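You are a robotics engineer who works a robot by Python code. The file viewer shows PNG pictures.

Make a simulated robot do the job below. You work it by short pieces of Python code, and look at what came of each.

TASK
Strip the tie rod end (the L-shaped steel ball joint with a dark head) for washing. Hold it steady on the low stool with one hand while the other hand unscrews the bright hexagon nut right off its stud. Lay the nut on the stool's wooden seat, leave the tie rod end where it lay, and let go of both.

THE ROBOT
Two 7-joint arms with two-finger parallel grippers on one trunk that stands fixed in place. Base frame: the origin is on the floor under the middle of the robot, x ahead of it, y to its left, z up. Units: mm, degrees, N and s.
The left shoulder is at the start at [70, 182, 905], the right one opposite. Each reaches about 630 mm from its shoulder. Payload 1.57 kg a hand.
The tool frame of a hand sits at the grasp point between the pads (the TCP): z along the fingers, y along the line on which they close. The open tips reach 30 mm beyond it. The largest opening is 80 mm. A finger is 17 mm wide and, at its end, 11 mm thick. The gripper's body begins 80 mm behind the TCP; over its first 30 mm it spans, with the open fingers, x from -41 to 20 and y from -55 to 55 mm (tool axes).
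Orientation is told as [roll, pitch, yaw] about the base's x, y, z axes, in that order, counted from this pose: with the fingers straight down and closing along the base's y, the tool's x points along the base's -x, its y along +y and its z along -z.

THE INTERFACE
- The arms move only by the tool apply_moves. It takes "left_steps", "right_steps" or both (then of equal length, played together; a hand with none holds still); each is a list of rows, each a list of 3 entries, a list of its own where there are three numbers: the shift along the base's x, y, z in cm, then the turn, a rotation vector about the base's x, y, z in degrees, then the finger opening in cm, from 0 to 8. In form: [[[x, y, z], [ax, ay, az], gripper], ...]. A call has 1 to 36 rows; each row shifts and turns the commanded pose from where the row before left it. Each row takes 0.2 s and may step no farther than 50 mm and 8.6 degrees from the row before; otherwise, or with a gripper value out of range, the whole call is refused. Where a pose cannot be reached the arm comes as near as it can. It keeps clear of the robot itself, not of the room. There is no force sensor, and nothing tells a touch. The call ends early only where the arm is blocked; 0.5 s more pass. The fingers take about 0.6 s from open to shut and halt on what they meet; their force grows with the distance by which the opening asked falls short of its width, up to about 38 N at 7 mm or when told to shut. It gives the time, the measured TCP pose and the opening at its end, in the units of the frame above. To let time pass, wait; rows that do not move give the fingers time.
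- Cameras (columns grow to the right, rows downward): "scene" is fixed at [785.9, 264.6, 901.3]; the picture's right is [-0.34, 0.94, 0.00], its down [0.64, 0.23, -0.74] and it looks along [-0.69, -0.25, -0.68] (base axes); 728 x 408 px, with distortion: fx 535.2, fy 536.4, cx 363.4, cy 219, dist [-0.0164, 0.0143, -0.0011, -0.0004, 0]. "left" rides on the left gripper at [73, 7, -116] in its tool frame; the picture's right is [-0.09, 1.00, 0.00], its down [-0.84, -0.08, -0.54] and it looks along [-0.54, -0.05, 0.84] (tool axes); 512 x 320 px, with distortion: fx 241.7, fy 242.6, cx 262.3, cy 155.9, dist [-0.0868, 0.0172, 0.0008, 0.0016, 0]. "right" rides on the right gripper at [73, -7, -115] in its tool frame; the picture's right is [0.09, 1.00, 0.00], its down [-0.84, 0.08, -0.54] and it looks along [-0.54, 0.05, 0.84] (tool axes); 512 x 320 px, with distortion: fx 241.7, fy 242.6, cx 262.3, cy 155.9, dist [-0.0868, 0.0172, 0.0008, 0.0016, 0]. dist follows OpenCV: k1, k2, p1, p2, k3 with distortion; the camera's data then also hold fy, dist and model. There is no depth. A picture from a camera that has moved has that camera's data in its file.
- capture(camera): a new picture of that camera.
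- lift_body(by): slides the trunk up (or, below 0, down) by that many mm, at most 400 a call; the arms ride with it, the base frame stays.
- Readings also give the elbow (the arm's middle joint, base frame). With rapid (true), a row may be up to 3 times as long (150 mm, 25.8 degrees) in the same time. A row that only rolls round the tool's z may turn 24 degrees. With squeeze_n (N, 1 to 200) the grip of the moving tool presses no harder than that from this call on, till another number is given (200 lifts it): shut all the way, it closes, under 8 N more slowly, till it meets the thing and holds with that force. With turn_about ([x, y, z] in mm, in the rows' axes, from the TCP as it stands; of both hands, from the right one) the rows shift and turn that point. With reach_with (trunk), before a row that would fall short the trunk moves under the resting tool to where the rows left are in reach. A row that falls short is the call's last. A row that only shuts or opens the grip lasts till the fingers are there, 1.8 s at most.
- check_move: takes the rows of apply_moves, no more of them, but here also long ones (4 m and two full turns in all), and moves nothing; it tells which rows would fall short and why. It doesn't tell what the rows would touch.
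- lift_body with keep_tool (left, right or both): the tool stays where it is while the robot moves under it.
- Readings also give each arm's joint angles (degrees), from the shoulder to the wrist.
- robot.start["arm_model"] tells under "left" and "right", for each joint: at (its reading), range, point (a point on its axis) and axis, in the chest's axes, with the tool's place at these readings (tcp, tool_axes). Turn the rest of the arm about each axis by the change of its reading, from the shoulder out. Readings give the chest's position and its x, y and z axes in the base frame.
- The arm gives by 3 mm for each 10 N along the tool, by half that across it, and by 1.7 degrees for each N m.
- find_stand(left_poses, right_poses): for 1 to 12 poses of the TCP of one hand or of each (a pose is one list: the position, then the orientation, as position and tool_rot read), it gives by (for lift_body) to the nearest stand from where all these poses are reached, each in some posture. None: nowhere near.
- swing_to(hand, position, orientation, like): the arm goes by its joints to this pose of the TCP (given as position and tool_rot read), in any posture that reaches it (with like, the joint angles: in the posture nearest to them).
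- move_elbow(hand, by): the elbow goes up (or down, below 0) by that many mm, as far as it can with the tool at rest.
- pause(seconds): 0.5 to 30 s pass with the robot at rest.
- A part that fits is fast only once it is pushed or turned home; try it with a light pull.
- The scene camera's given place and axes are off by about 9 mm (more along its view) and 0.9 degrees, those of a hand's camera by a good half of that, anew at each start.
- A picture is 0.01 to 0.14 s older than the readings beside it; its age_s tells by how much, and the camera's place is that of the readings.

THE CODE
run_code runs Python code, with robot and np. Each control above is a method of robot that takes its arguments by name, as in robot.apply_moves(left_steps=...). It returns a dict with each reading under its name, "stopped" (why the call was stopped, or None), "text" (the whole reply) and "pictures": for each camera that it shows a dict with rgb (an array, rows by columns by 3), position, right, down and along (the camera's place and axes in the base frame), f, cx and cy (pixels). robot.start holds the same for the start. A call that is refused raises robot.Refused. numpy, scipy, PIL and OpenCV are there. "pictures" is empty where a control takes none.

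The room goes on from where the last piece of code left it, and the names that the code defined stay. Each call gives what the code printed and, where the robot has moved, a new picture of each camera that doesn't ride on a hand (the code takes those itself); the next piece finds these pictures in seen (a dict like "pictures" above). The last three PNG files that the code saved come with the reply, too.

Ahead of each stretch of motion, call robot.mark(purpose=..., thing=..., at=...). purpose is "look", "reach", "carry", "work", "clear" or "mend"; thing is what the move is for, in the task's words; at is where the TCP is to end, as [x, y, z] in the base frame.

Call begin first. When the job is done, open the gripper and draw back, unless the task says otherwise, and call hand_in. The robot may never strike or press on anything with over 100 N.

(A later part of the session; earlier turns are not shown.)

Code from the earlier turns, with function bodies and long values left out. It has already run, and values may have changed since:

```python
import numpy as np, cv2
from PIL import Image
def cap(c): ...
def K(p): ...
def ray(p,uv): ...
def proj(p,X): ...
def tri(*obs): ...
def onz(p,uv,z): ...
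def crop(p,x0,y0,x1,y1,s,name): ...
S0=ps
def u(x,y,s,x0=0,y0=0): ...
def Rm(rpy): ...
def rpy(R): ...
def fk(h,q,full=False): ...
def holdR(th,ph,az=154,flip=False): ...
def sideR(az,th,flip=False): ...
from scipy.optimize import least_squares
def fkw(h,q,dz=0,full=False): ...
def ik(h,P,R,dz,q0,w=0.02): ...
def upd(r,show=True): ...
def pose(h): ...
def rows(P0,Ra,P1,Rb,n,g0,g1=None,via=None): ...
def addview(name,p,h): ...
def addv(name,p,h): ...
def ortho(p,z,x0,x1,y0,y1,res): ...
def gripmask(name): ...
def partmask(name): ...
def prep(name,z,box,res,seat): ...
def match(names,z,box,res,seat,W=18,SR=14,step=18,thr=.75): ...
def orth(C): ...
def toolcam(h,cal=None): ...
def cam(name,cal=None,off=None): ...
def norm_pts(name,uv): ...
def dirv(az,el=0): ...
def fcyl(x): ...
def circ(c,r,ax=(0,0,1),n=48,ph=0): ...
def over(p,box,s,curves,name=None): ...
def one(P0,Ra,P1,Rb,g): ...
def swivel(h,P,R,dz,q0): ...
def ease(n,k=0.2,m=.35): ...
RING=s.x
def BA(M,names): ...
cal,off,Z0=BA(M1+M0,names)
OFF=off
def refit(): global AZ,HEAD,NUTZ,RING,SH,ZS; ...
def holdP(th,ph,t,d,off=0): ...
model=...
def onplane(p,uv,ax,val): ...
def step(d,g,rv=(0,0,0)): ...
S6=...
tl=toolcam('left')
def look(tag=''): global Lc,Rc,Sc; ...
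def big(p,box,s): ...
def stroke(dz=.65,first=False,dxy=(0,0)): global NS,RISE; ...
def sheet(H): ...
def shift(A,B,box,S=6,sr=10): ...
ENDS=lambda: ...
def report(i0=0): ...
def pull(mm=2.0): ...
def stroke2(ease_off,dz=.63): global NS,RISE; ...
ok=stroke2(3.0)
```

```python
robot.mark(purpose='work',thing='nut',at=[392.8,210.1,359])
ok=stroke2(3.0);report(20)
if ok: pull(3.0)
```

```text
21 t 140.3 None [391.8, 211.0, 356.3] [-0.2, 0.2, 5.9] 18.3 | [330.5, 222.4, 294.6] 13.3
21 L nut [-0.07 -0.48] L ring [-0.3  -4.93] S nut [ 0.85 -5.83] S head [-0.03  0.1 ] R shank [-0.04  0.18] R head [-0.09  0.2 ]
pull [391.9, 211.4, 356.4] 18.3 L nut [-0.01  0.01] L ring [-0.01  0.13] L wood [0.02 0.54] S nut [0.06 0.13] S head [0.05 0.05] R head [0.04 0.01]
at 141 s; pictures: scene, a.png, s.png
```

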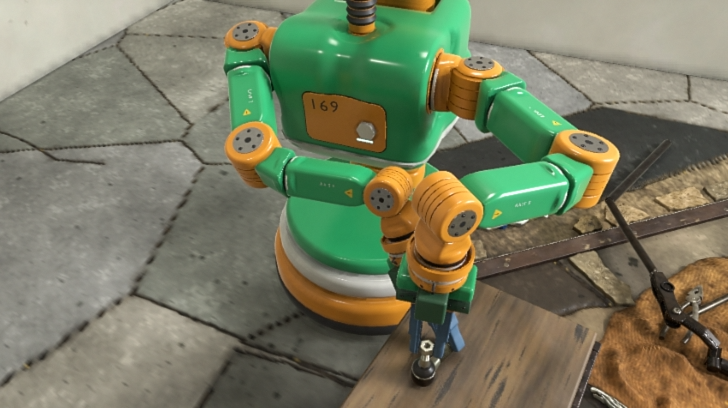

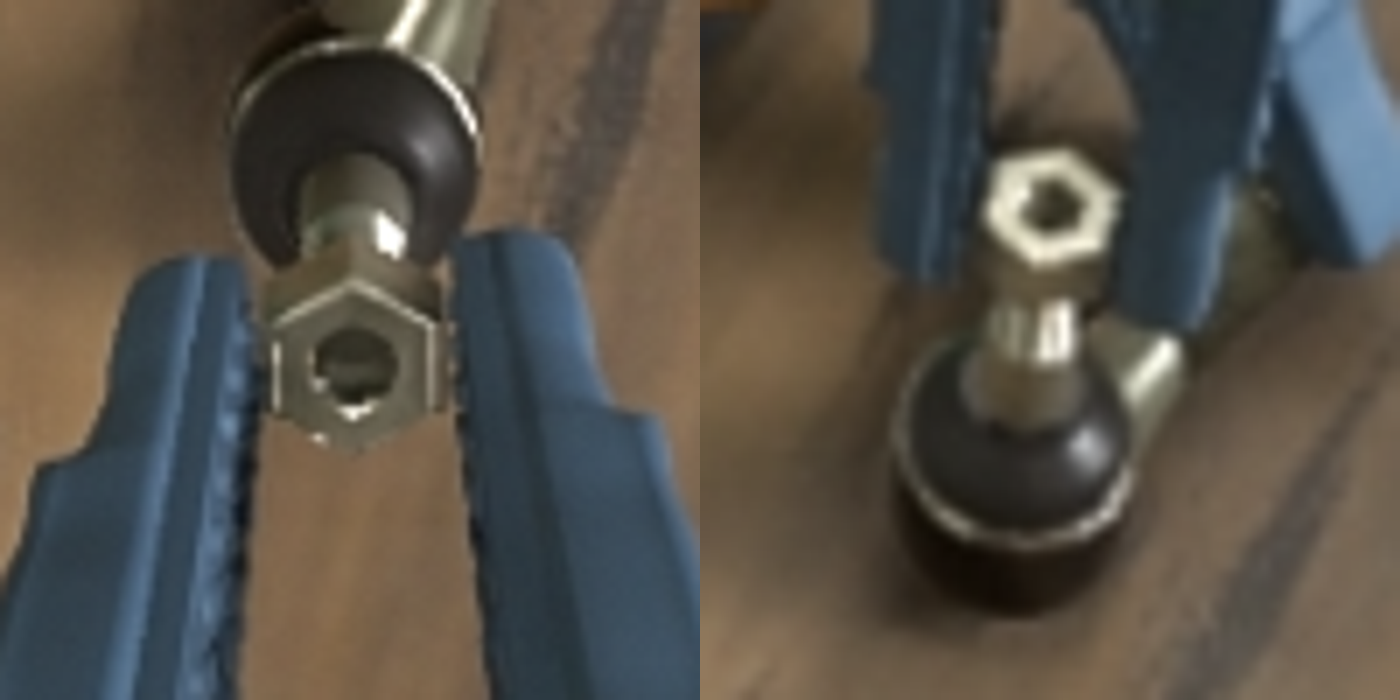

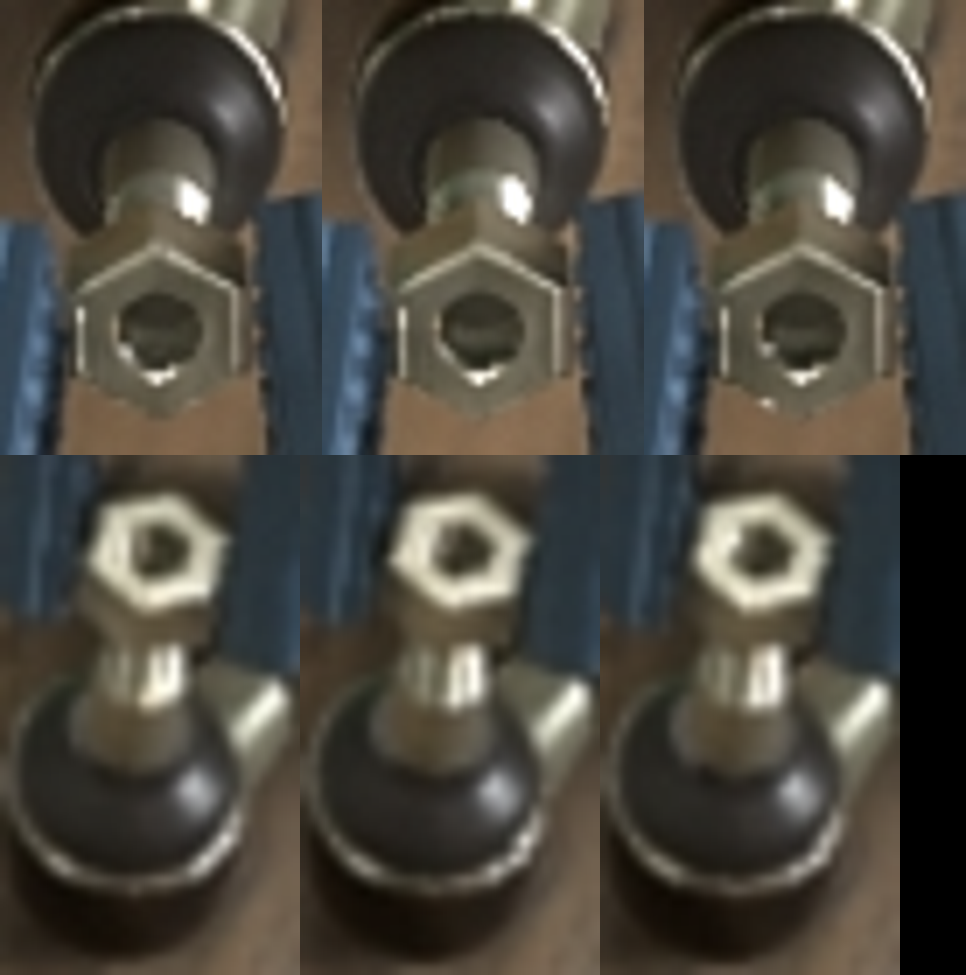

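```python
robot.mark(purpose='work',thing='nut',at=[392.8,210.1,360])
ok=stroke2(3.0);report(21)
if ok: pull(3.0)
Image.fromarray(np.hstack([big(p,(410,333,442,390),14) for p in(S6,ENDS()[10][3],Sc)])).save('l.png')
```

```text
22 t 146.3 None [392.8, 211.3, 355.3] [-0.1, 0.0, 5.6] 18.3 | [330.5, 222.3, 294.5] 13.3
22 L nut [ 0.09 -0.36] L ring [-1.06 -5.35] S nut [ 1.08 -5.65] S head [-0.19  0.18] R shank [-0.05  0.21] R head [0.04 0.07]
pull [395.2, 211.2, 358.9] 18.3 L nut [ 0.   -0.01] L ring [-0.09 -0.2 ] L wood [-0.11  0.64] S nut [ 0.18 -0.51] S head [ 0.04 -0.01] R head [0.03 0.  ]
at 147 s; pictures: scene, a.png, s.png, l.png
```

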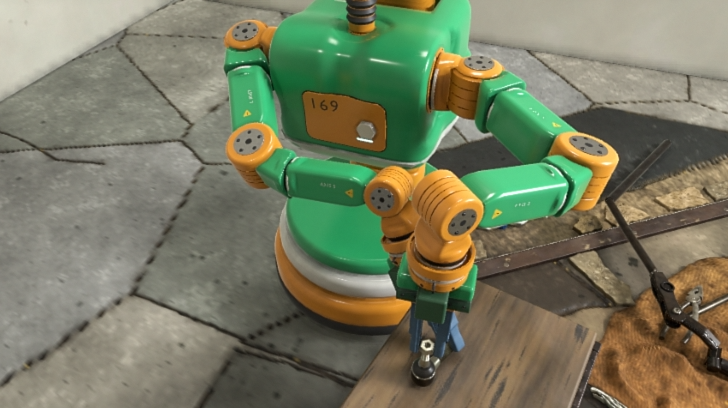

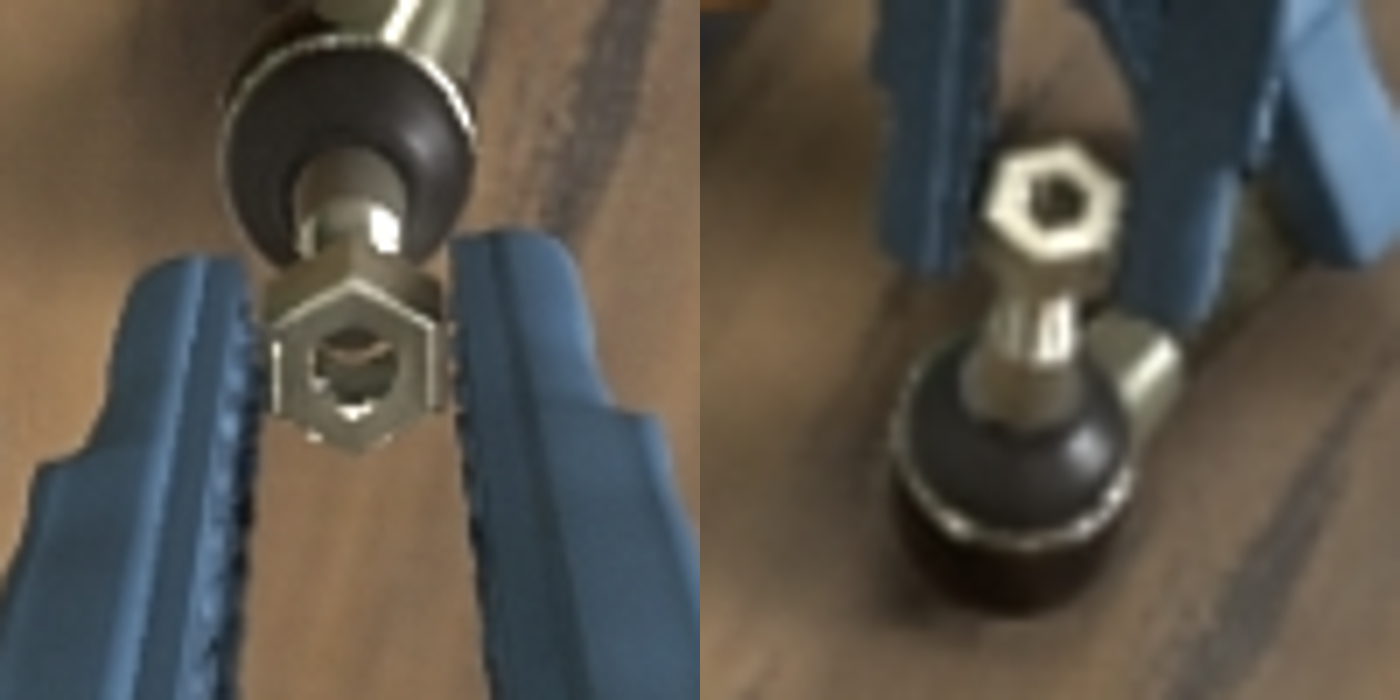

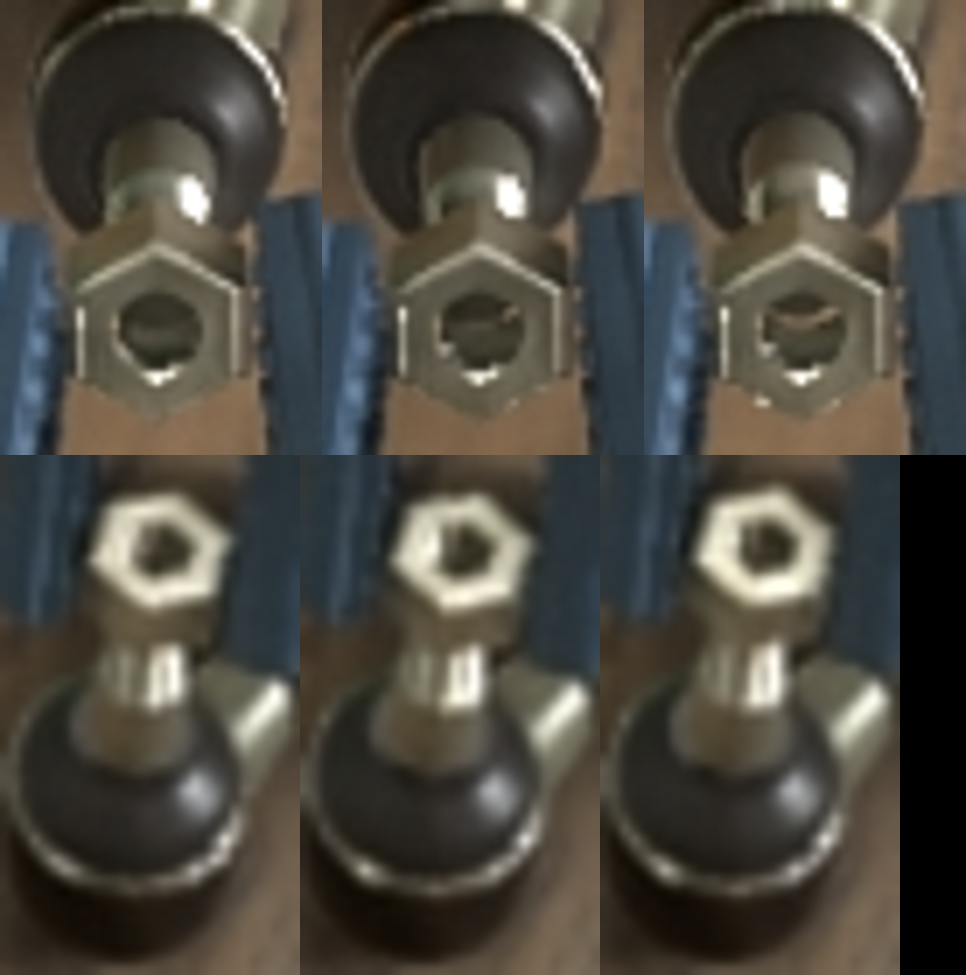

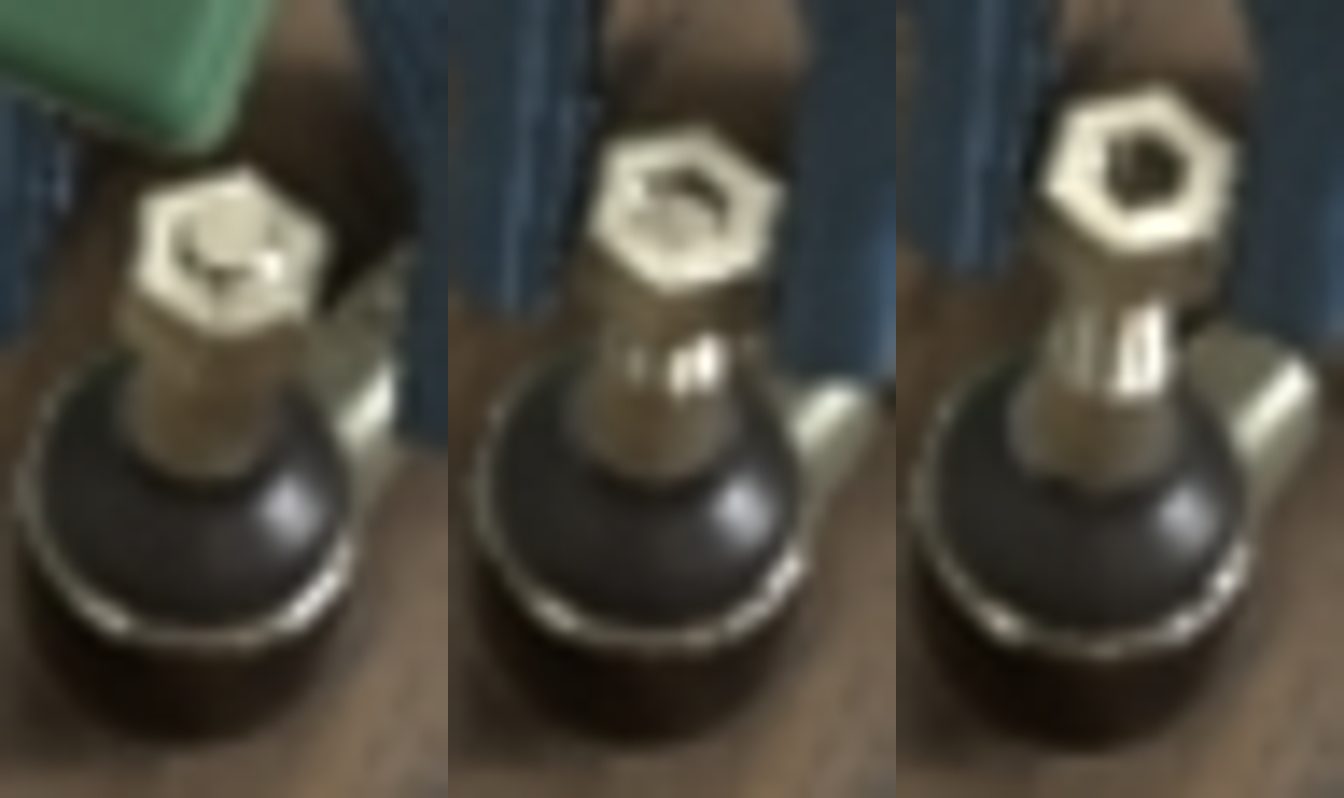

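```python
P0=np.array([392.7,210.2,359.7]);PN=np.array([400,285,290.7])
def bez(ps,n):
    out=[]
    for t in ease(n)[1:]:
        q=[np.array(p,float) for p in ps]
        while len(q)>1:q=[(1-t)*a_+t*b for a_,b in zip(q,q[1:])]
        out.append(q[0])
    return out
pts=[P0,P0+[0,0,4],P0+[0,0,10]]+bez([P0+[0,0,10],P0+[0,8,28],[400,290,395],PN+[0,0,14]],10)+[PN+[0,0,7],PN+[0,0,2.5],PN]
print(np.round(pts).tolist())
ls=[step(b-a_,0) for a_,b in zip(pts,pts[1:])]
t=robot.check_move(left_steps=ls)['text'];print(t)
if t.startswith('every'):
    robot.mark(purpose='carry',thing='nut',at=PN.tolist())
    r=upd(robot.apply_moves(left_steps=ls))
    Lc=cap('left');Rc=cap('right');Sc=cap('scene')
    crop(Lc,0,0,512,320,2,'l.png');crop(Rc,230,90,450,260,5,'r.png');crop(Sc,395,320,525,408,8,'s.png')
```

```text
[[393.0, 210.0, 360.0], [393.0, 210.0, 364.0], [393.0, 210.0, 370.0], [393.0, 213.0, 373.0], [393.0, 219.0, 378.0], [394.0, 229.0, 380.0], [395.0, 240.0, 381.0], [396.0, 252.0, 378.0], [398.0, 264.0, 371.0], [399.0, 274.0, 360.0], [399.0, 281.0, 343.0], [400.0, 285.0, 321.0], [400.0, 285.0, 305.0], [400.0, 285.0, 298.0], [400.0, 285.0, 293.0], [400.0, 285.0, 291.0]]
every row is in reach
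t 150.3 stopped None
left [400.3, 287.0, 291.1] [-0.1, 0.1, 5.5] 0.0 [82.0, 57.5, -82.1, 83.0, 85.7, -90.2, 30.7] [204.9, 354.8, 501.1]
right [330.4, 222.2, 294.5] [32.8, -0.3, -24.7] 13.3 [72.2, -22.0, -83.8, 69.4, 55.1, -66.5, 116.3] [257.8, -77.4, 458.6]
chest [4.2, -3.4, 517.6]
at 150 s; pictures: scene, l.png, r.png, s.png
```

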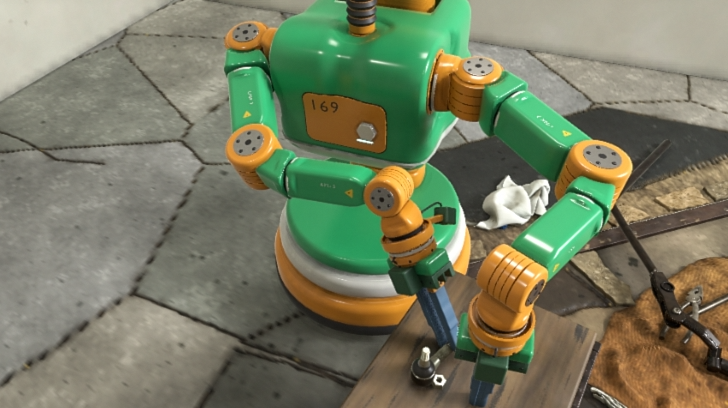

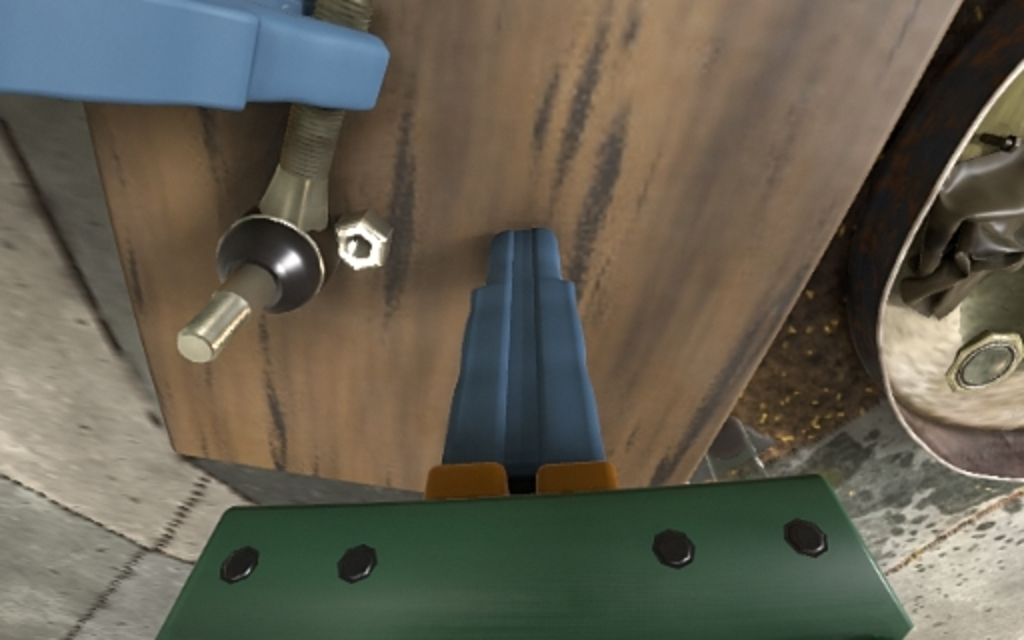

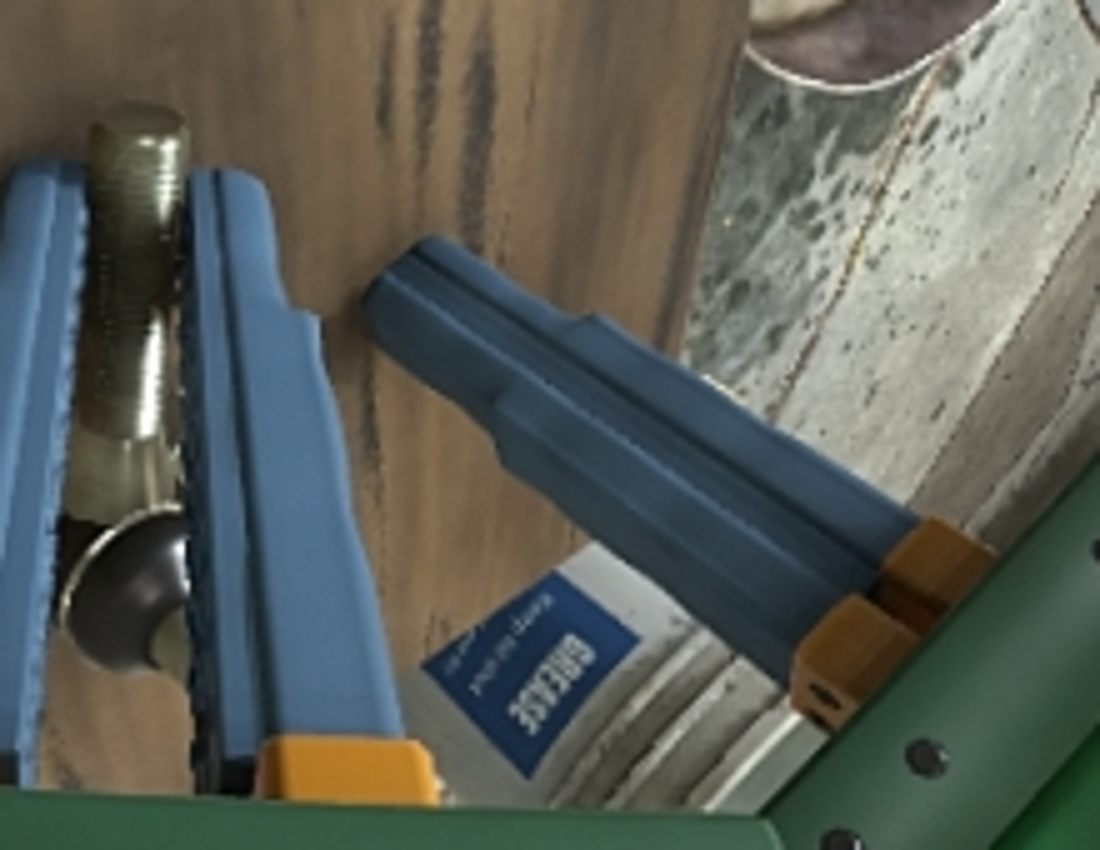

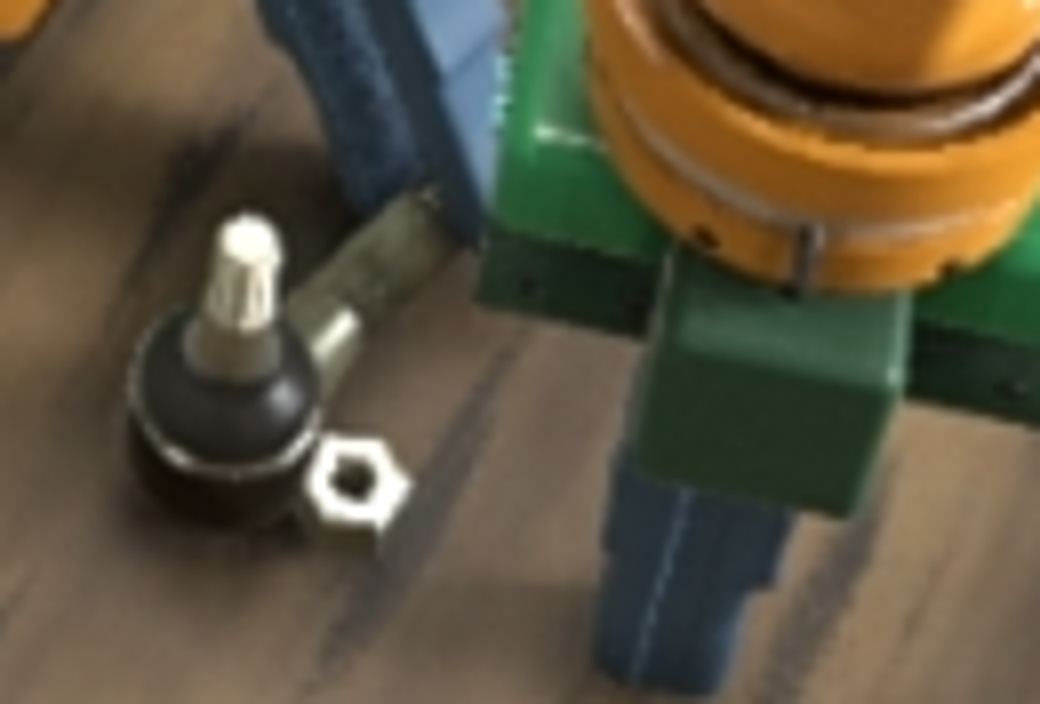

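```python
L7,R7,S7=Lc,Rc,Sc;addv('L7',L7,'left');addv('S7',S7,'scene')
crop(L7,100,80,220,170,9,'l.png');crop(S7,420,362,460,400,22,'s.png')
```

```text
at 150 s; pictures: l.png, s.png
```

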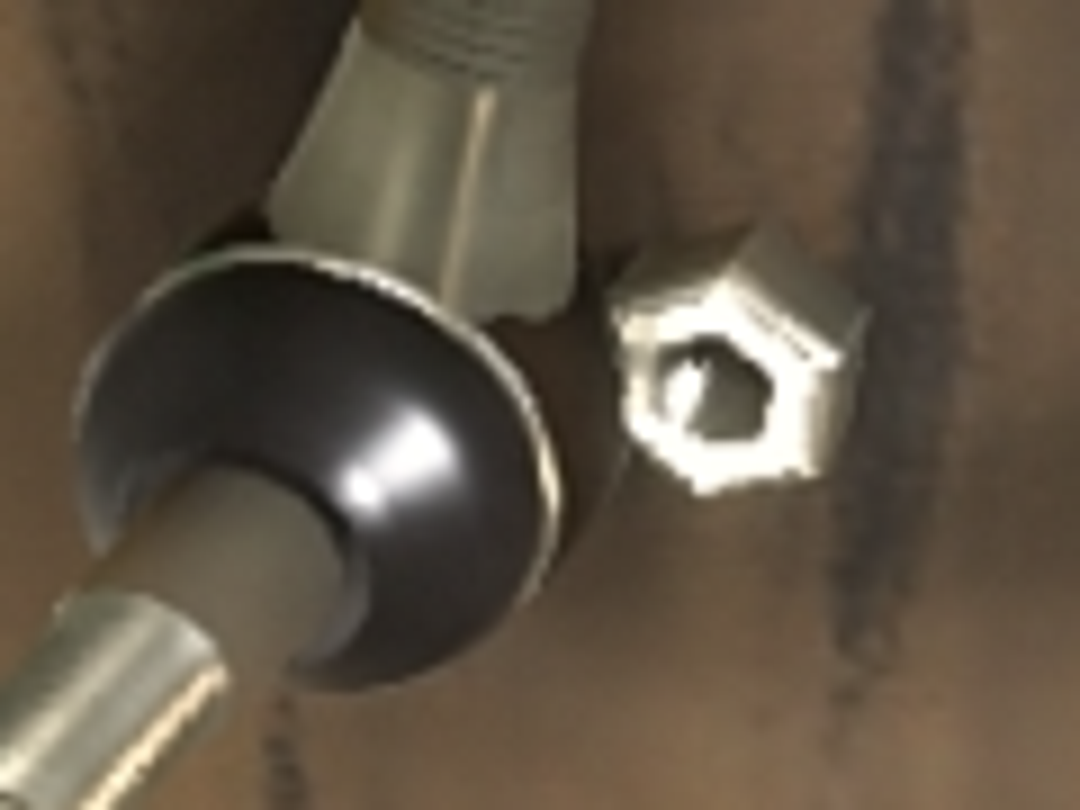

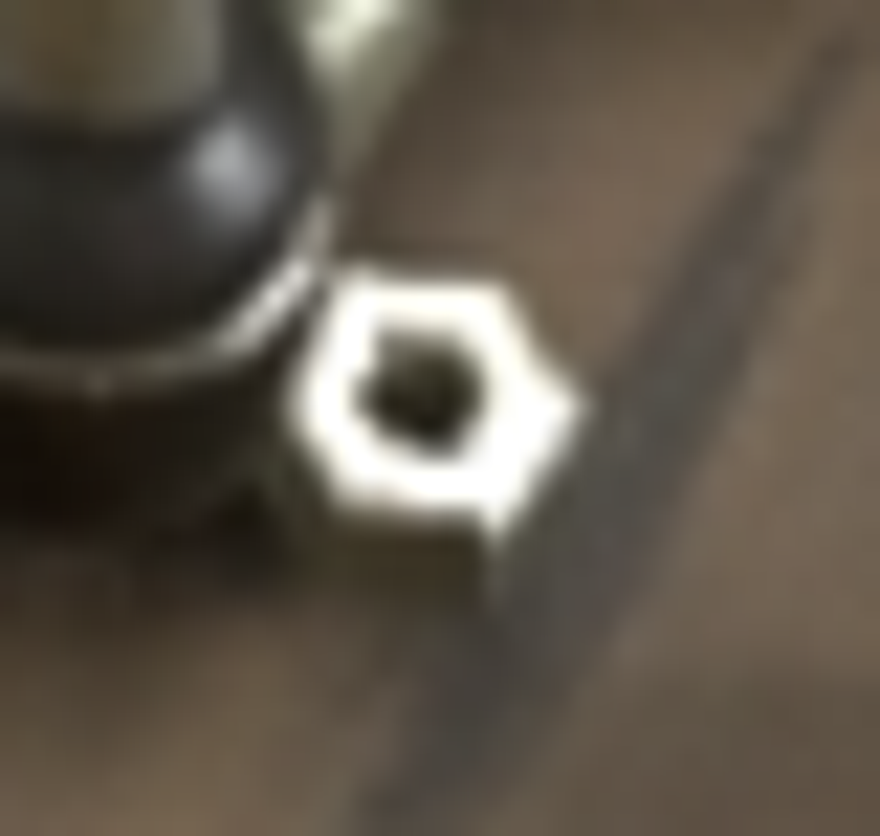

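```python
cl=[u(x,y,9,100,80) for x,y in((728,280),(838,362),(812,474),(700,494),(626,425),(620,328))]
csn=[u(x,y,22,420,362) for x,y in((345,270),(500,282),(585,407),(495,530),(338,500),(288,395))]
# refine L7 on the seat texture against the earlier views
MM=[m for m in match(['L2','L4','R4','S0','L7'],Z0,(250,520,120,400),1,True,SR=5,step=12,thr=.75) if m[2]=='L7'];print(len(MM))
def fo(x):
    p=cam('L7',None,{'L7':x});return np.r_[np.concatenate([m[4]@(onz(cam(m[0]),m[1],Z0)-onz(p,m[3],Z0))[:2] for m in MM])*.5,x[:3]/.7,x[3:]/.15]
s=least_squares(fo,np.zeros(6),loss='soft_l1');OFF['L7']=s.x;print(s.x.round(2),'true TCP est',(cam('L7')['position']-pose('left')[1]@tl['position']).round(1))
X,e=tri((cam('L7'),np.mean(cl,0)),(cam('S7'),np.mean(csn,0)));print(X,e)
for n,cc in(('L7',cl),('S7',csn)):
    c=np.array([onz(cam(n),uv,X[2])[:2] for uv in cc]);m=c.mean(0);print(n,m.round(1),np.linalg.norm(c-m,axis=1).round(1),(np.degrees(np.arctan2(*(c-m).T[::-1]))%60).round())
rg=[u(x,y,9,100,80) for x,y in((78,430),(135,305),(250,252),(370,278),(480,355),(548,480),(530,595))]
s=least_squares(lambda x:[np.linalg.norm(onz(cam('L7'),uv,RING[2])[:2]-x[:2])-x[2] for uv in rg],[393,210,15]);print('ring',s.x.round(2));HN=s.x[:2]
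d=X[:2]-HN;print('dist',np.linalg.norm(d).round(1),'az',np.degrees(np.arctan2(d[1],d[0])).round(1))
print('stud top',tri((cam('L7'),u(196,347,2)),(cam('S7'),u(247,238,8,395,320))))
```

```text
171
[ 1.46  0.38 -0.24 -0.04  0.1   0.07] true TCP est [400.6 286.3 290. ]
[394.4 233.4 269.7] [0.1, 0.1]
L7 [394.5 233.4] [9.  9.3 8.5 8.5 7.7 8.2] [47. 46. 42. 40. 47. 50.]
S7 [394.3 233.3] [9.4 9.4 9.5 9.4 9.  8.2] [45. 46. 46. 41. 40. 50.]
ring [394.07 209.5   15.92]
dist 23.9 az 89.2
stud top (array([392.9, 210.4, 325.1]), [0.4, 0.4])
at 150 s; pictures: none, as the robot has not moved
```

```python
NUT=X.copy();PSI=-102.
A0=np.array([400.5,286.0,290.7]);A1=np.r_[NUT[:2]+dirv(78)[:2]*6.5,306]
pts=[A0]+bez([A0,A0+[0,0,26],[398,280,318],[397,262,314],A1],16)
w=np.array([.5]+[1]*12+[.5,0,0]);w=w/w.sum()*(PSI-5.5)
ls=[step(b-a_,0 if i<2 else 24,[0,0,w[i]]) for i,(a_,b) in enumerate(zip(pts,pts[1:]))]
print(np.round(np.c_[pts[1:],5.5+np.cumsum(w)]).tolist())
t=robot.check_move(left_steps=ls+[step([0,-3,-15.5],24)])['text'];print(t)
if t.startswith('every'):
    robot.mark(purpose='mend',thing='nut',at=[395.1,236.8,290.7])
    r=upd(robot.apply_moves(left_steps=ls))
    L8=cap('left');S8=cap('scene');addv('L8',L8,'left');addv('S8',S8,'scene')
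    crop(L8,210,80,330,200,8,'l.png');crop(S8,395,320,495,408,9,'s.png')
```

```text
[[400.0, 286.0, 294.0, 1.0], [400.0, 286.0, 299.0, -7.0], [400.0, 285.0, 304.0, -15.0], [400.0, 284.0, 308.0, -23.0], [400.0, 282.0, 310.0, -32.0], [399.0, 280.0, 312.0, -40.0], [399.0, 278.0, 314.0, -48.0], [398.0, 275.0, 314.0, -57.0], [398.0, 271.0, 314.0, -65.0], [398.0, 267.0, 314.0, -73.0], [397.0, 263.0, 313.0, -81.0], [397.0, 258.0, 312.0, -90.0], [397.0, 253.0, 310.0, -98.0], [396.0, 248.0, 309.0, -102.0], [396.0, 243.0, 307.0, -102.0], [396.0, 240.0, 306.0, -102.0]]
every row is in reach
t 153.8 stopped None
left [395.4, 239.0, 304.6] [0.0, 0.1, -101.9] 24.2 [83.7, 53.3, -82.2, 90.6, 86.2, -92.3, -65.2] [215.6, 344.4, 508.3]
right [330.5, 222.4, 294.5] [32.9, -0.4, -24.6] 13.3 [71.5, -21.9, -84.4, 69.1, 54.7, -65.7, 116.1] [253.9, -79.7, 460.9]
chest [4.4, -3.9, 522.5]
at 154 s; pictures: scene, l.png, s.png
```

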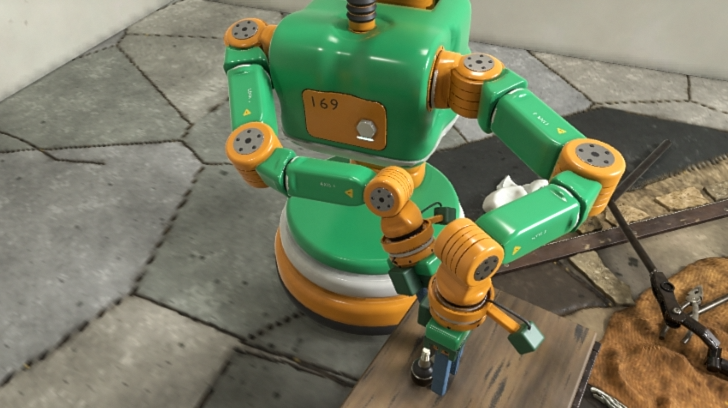

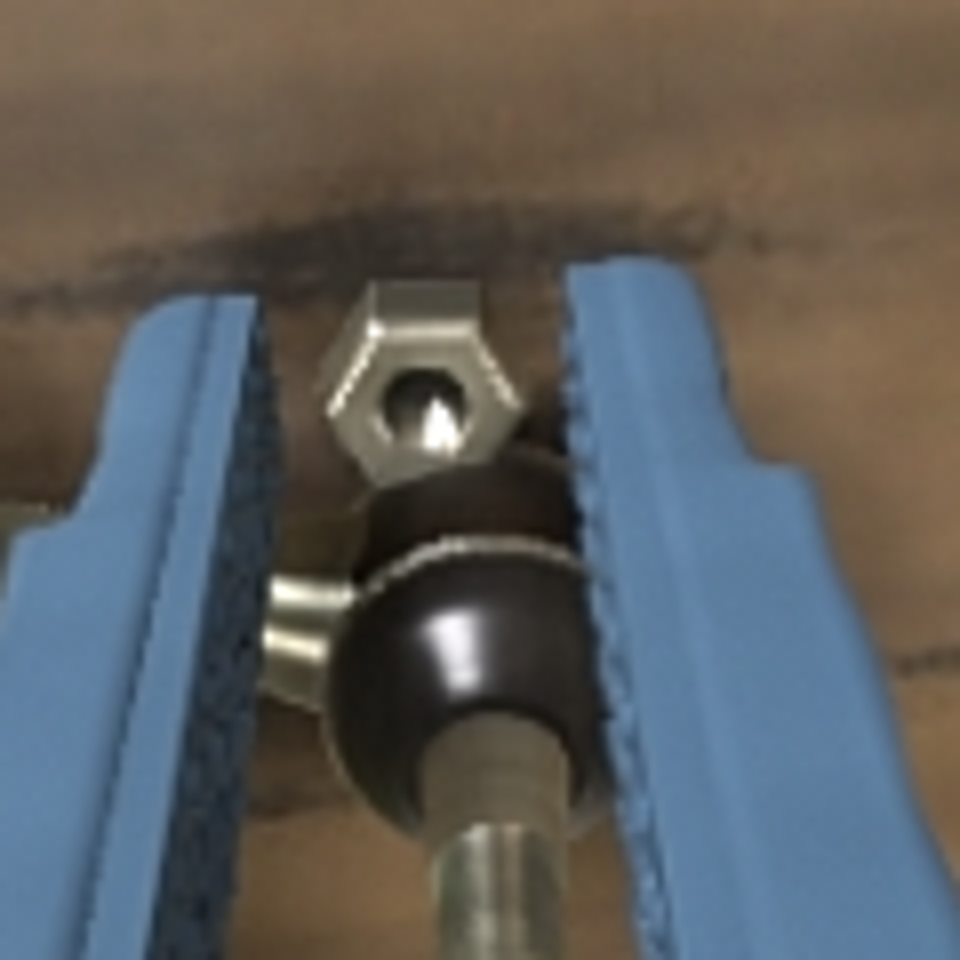

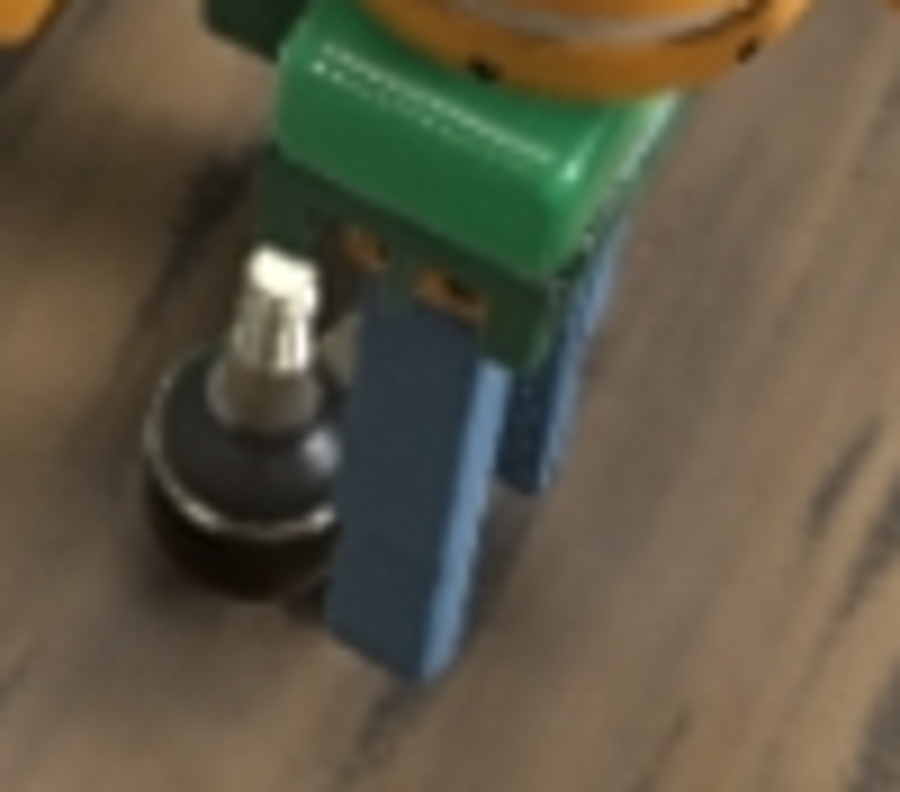

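```python
def refine(n):
    MM=[m for m in match(['L2','L4','R4','S0','L7',n],Z0,(250,520,120,400),1,True,SR=5,step=12,thr=.75) if m[2]==n]
    def fo(x):
        p=cam(n,None,{n:x});return np.r_[np.concatenate([m[4]@(onz(cam(m[0]),m[1],Z0)-onz(p,m[3],Z0))[:2] for m in MM])*.5,x[:3]/.7,x[3:]/.15]
    s=least_squares(fo,np.zeros(6),loss='soft_l1');OFF[n]=s.x;p=cam(n)
    R=np.array([p['right'],p['down'],p['along']]).T@np.array([tl['right'],tl['down'],tl['along']])
    return p['position']-R@tl['position'],R,len(MM)
Pt,Rt,n_=refine('L8');print(Pt.round(1),rpy(Rt).round(1),n_)
uv=u(425,407,8,210,80);Xn=onz(cam('L8'),uv,269.7);nt=Rt.T@(Xn-Pt);print(Xn.round(1),nt.round(1),'head',(Rt.T@(np.r_[HN,270]-Pt)).round(1))
mv=Rt@np.array([nt[0]+3.3,nt[1],0]);mv[2]=290.6-Pt[2];print(mv.round(1))
ls=[step(mv*[.5,.5,.3],24),step(mv*[.5,.5,.35],24),step(mv*[0,0,.25],24),step(mv*[0,0,.1],24),step([0,0,0],24),step([0,0,0],0)]
if np.linalg.norm(mv[:2])<5 and -17<mv[2]<-12:
    r=upd(robot.apply_moves(left_steps=ls,squeeze_n=12))
    L9=cap('left');S9=cap('scene');addv('L9',L9,'left')
    crop(L9,210,80,330,200,8,'l.png');crop(S9,395,320,495,408,9,'s.png')
```

```text
[396.1 239.6 305.9] [-1.000e-01 -1.000e-01 -1.021e+02] 142
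[394.4 233.1 269.7] [-6.7 -0.3 36.2] head [-29.8   4.4  35.9]
[ -1.   -3.3 -15.3]
t 155.8 stopped None
left [393.5, 237.2, 290.9] [0.1, -0.3, -101.9] 16.6 [81.3, 53.4, -82.7, 91.3, 85.0, -89.7, -64.4] [217.5, 343.3, 502.5]
right [330.4, 222.3, 294.5] [32.9, -0.4, -24.6] 13.3 [71.5, -21.9, -84.4, 69.0, 54.7, -65.7, 116.1] [253.9, -79.7, 460.9]
chest [4.3, -3.9, 522.5]
at 156 s; pictures: scene, l.png, s.png
```

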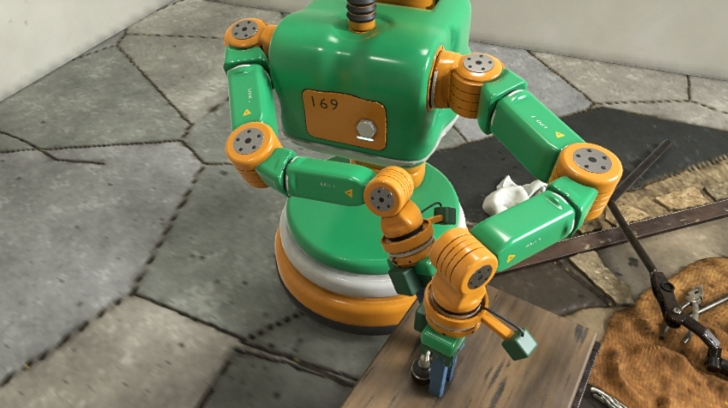

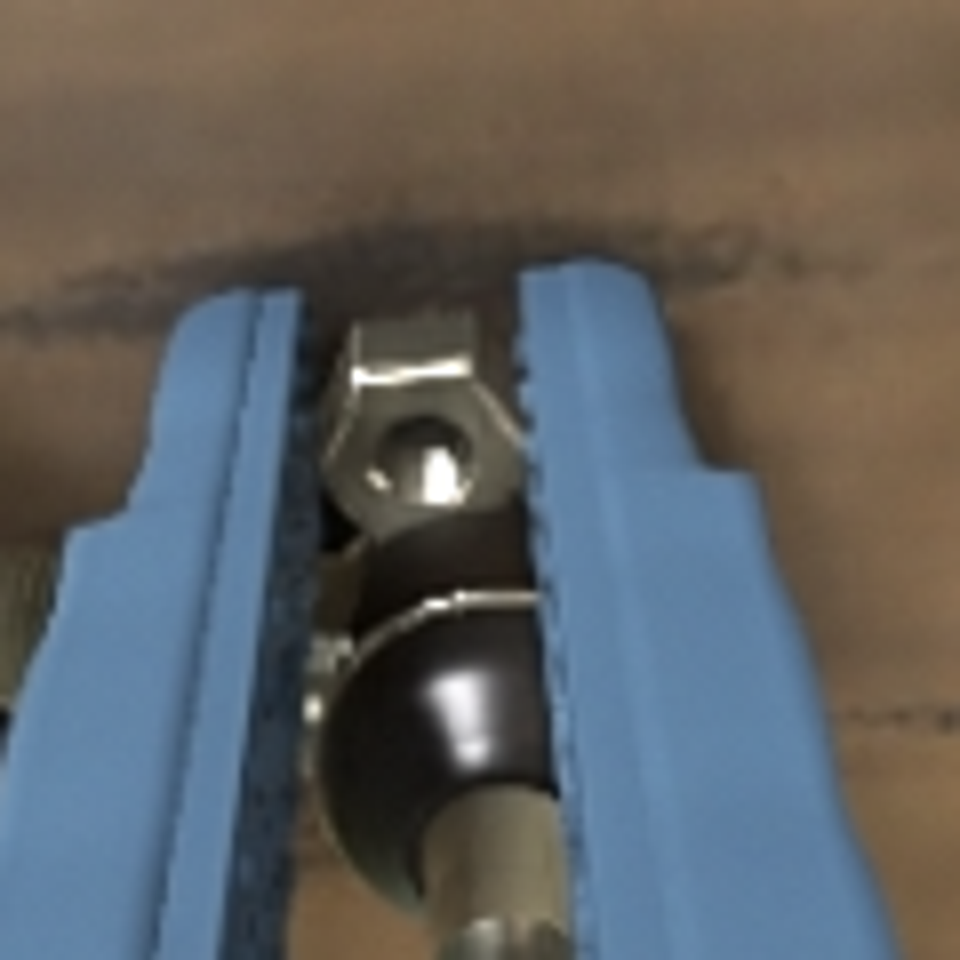

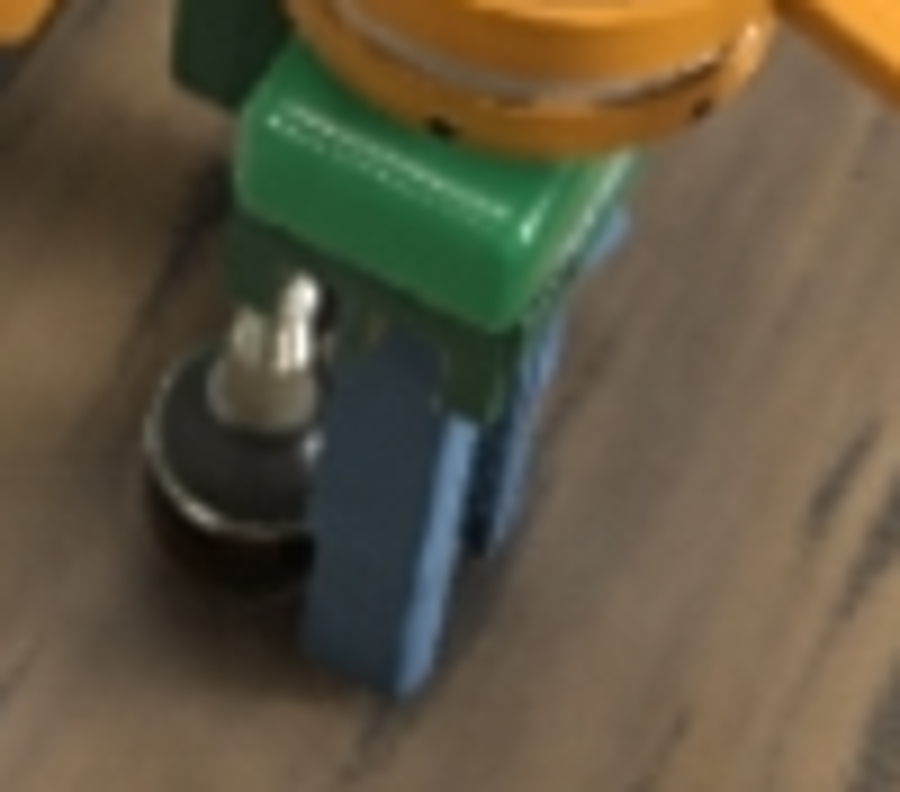

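```python
d_=dirv(78)
prof=[(0,0),(2,2),(7,5),(15,6.5),(25,6.5),(34,6),(41,4.5),(44.5,2.2),(45,.6),(45,-.4)]
ls=[step(d_*(b[0]-a_[0])+np.array([0,0,b[1]-a_[1]]),0) for a_,b in zip(prof,prof[1:])]
robot.mark(purpose='carry',thing='nut',at=(np.array([395.1,236.4,290.3])+d_*45).tolist())
r=upd(robot.apply_moves(left_steps=ls))
L10=cap('left');S10=cap('scene');R10=cap('right');addv('L10',L10,'left');addv('R10',R10,'right')
crop(L10,200,80,330,230,7,'l.png');crop(R10,230,90,450,260,5,'r.png')
print(refine('L10')[0].round(1),shift(L9['rgb'],L10['rgb'],(253,122,271,140),sr=5))
```

```text
t 157.8 stopped None
left [403.8, 278.9, 291.3] [0.1, 0.3, -101.8] 16.7 [81.0, 56.0, -81.9, 83.0, 84.7, -89.5, -75.3] [209.3, 351.2, 505.1]
right [330.4, 222.3, 294.5] [32.9, -0.4, -24.6] 13.3 [71.4, -21.9, -84.4, 69.0, 54.7, -65.7, 116.1] [253.9, -79.7, 460.9]
chest [4.2, -3.9, 522.6]
[404.1 279.2 290.6] [0.03 0.01]
at 158 s; pictures: scene, l.png, r.png
```

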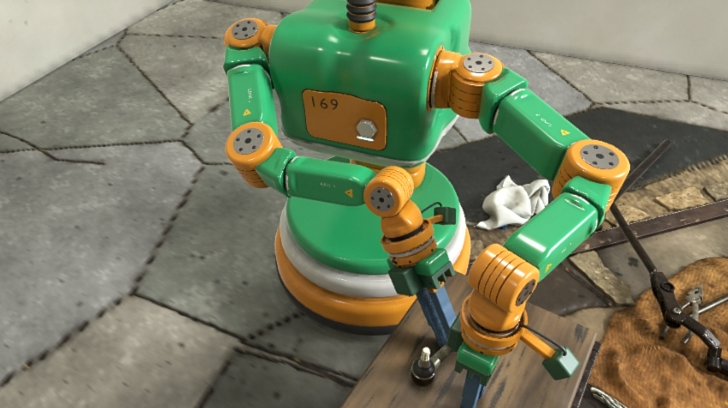

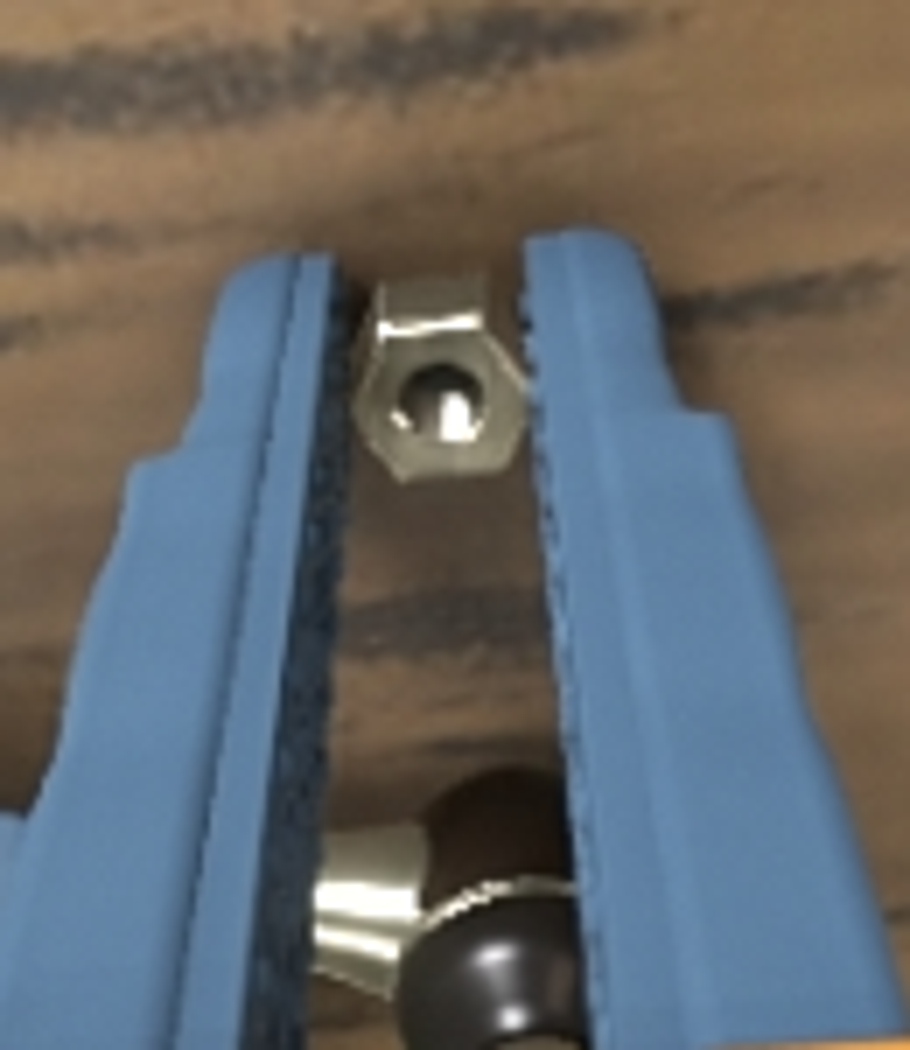

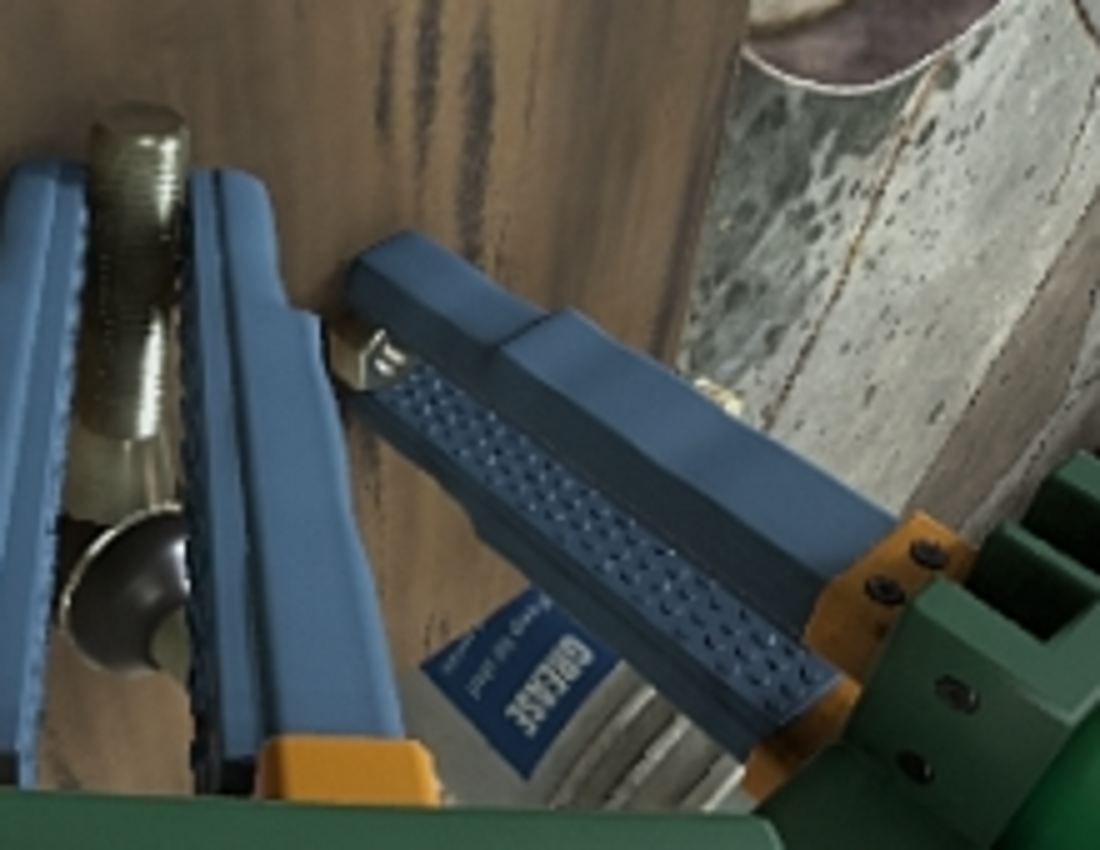

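```python
PR,RR=pose('right');zr,yr=RR[:,2],RR[:,1];PL,RL=pose('left')
rp=[PR,PR,PR,PR-zr*3+yr*.6,PR-zr*9+yr*.8,PR-zr*19+yr*.8]
rp+=bez([rp[-1],rp[-1]-zr*45,[318,120,385]],8)
rg_=[17,17,17,17,17]+[26]*2+[50]*6
rs=[step(b-a_,g) for a_,b,g in zip(rp,rp[1:],rg_)]
lp=[PL,PL,PL,PL+[0,0,5],PL+[0,0,13],PL+[0,0,24]];lp+=bez([lp[-1],lp[-1]+[0,0,50],[385,310,400]],8)
ls=[step(b-a_,g) for a_,b,g in zip(lp,lp[1:],[30]*7+[50]*6)]
t=robot.check_move(left_steps=ls,right_steps=rs)['text'];print(t)
if t.startswith('every'):
    robot.mark(purpose='clear',thing='nut and tie rod end',at=[385,310,400])
    r=upd(robot.apply_moves(left_steps=ls,right_steps=rs))
    L11=cap('left');S11=cap('scene');R11=cap('right');addv('L11',L11,'left');addv('R11',R11,'right');addv('S11',S11,'scene')
    crop(L11,0,0,512,320,2,'l.png');over(cam('R11'),(220,0,400,180),6,model()[:5],'r.png')
    Image.fromarray(np.hstack([big(p,(395,320,495,408),7) for p in(S0,S11)])).save('s.png')
    print('head shift px',shift(S0['rgb'],S11['rgb'],(411,372,438,388),sr=5),'shank end',shift(S0['rgb'],S11['rgb'],(446,333,466,352),sr=5))
```

```text
every row is in reach
t 161.3 stopped None
left [385.8, 310.4, 398.0] [0.3, 0.2, -102.2] 49.6 [95.5, 60.4, -74.8, 81.2, 89.6, -109.4, -81.2] [194.1, 360.2, 539.9]
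right [318.5, 121.1, 385.0] [33.0, -0.5, -24.7] 50.2 [79.4, 1.8, -70.2, 108.0, 65.1, -85.5, 124.8] [286.3, -167.7, 491.0]
chest [4.4, -4.0, 522.5]
head shift px [-0.1   0.15] shank end [0.13 0.17]
at 161 s; pictures: scene, l.png, r.png, s.png
```

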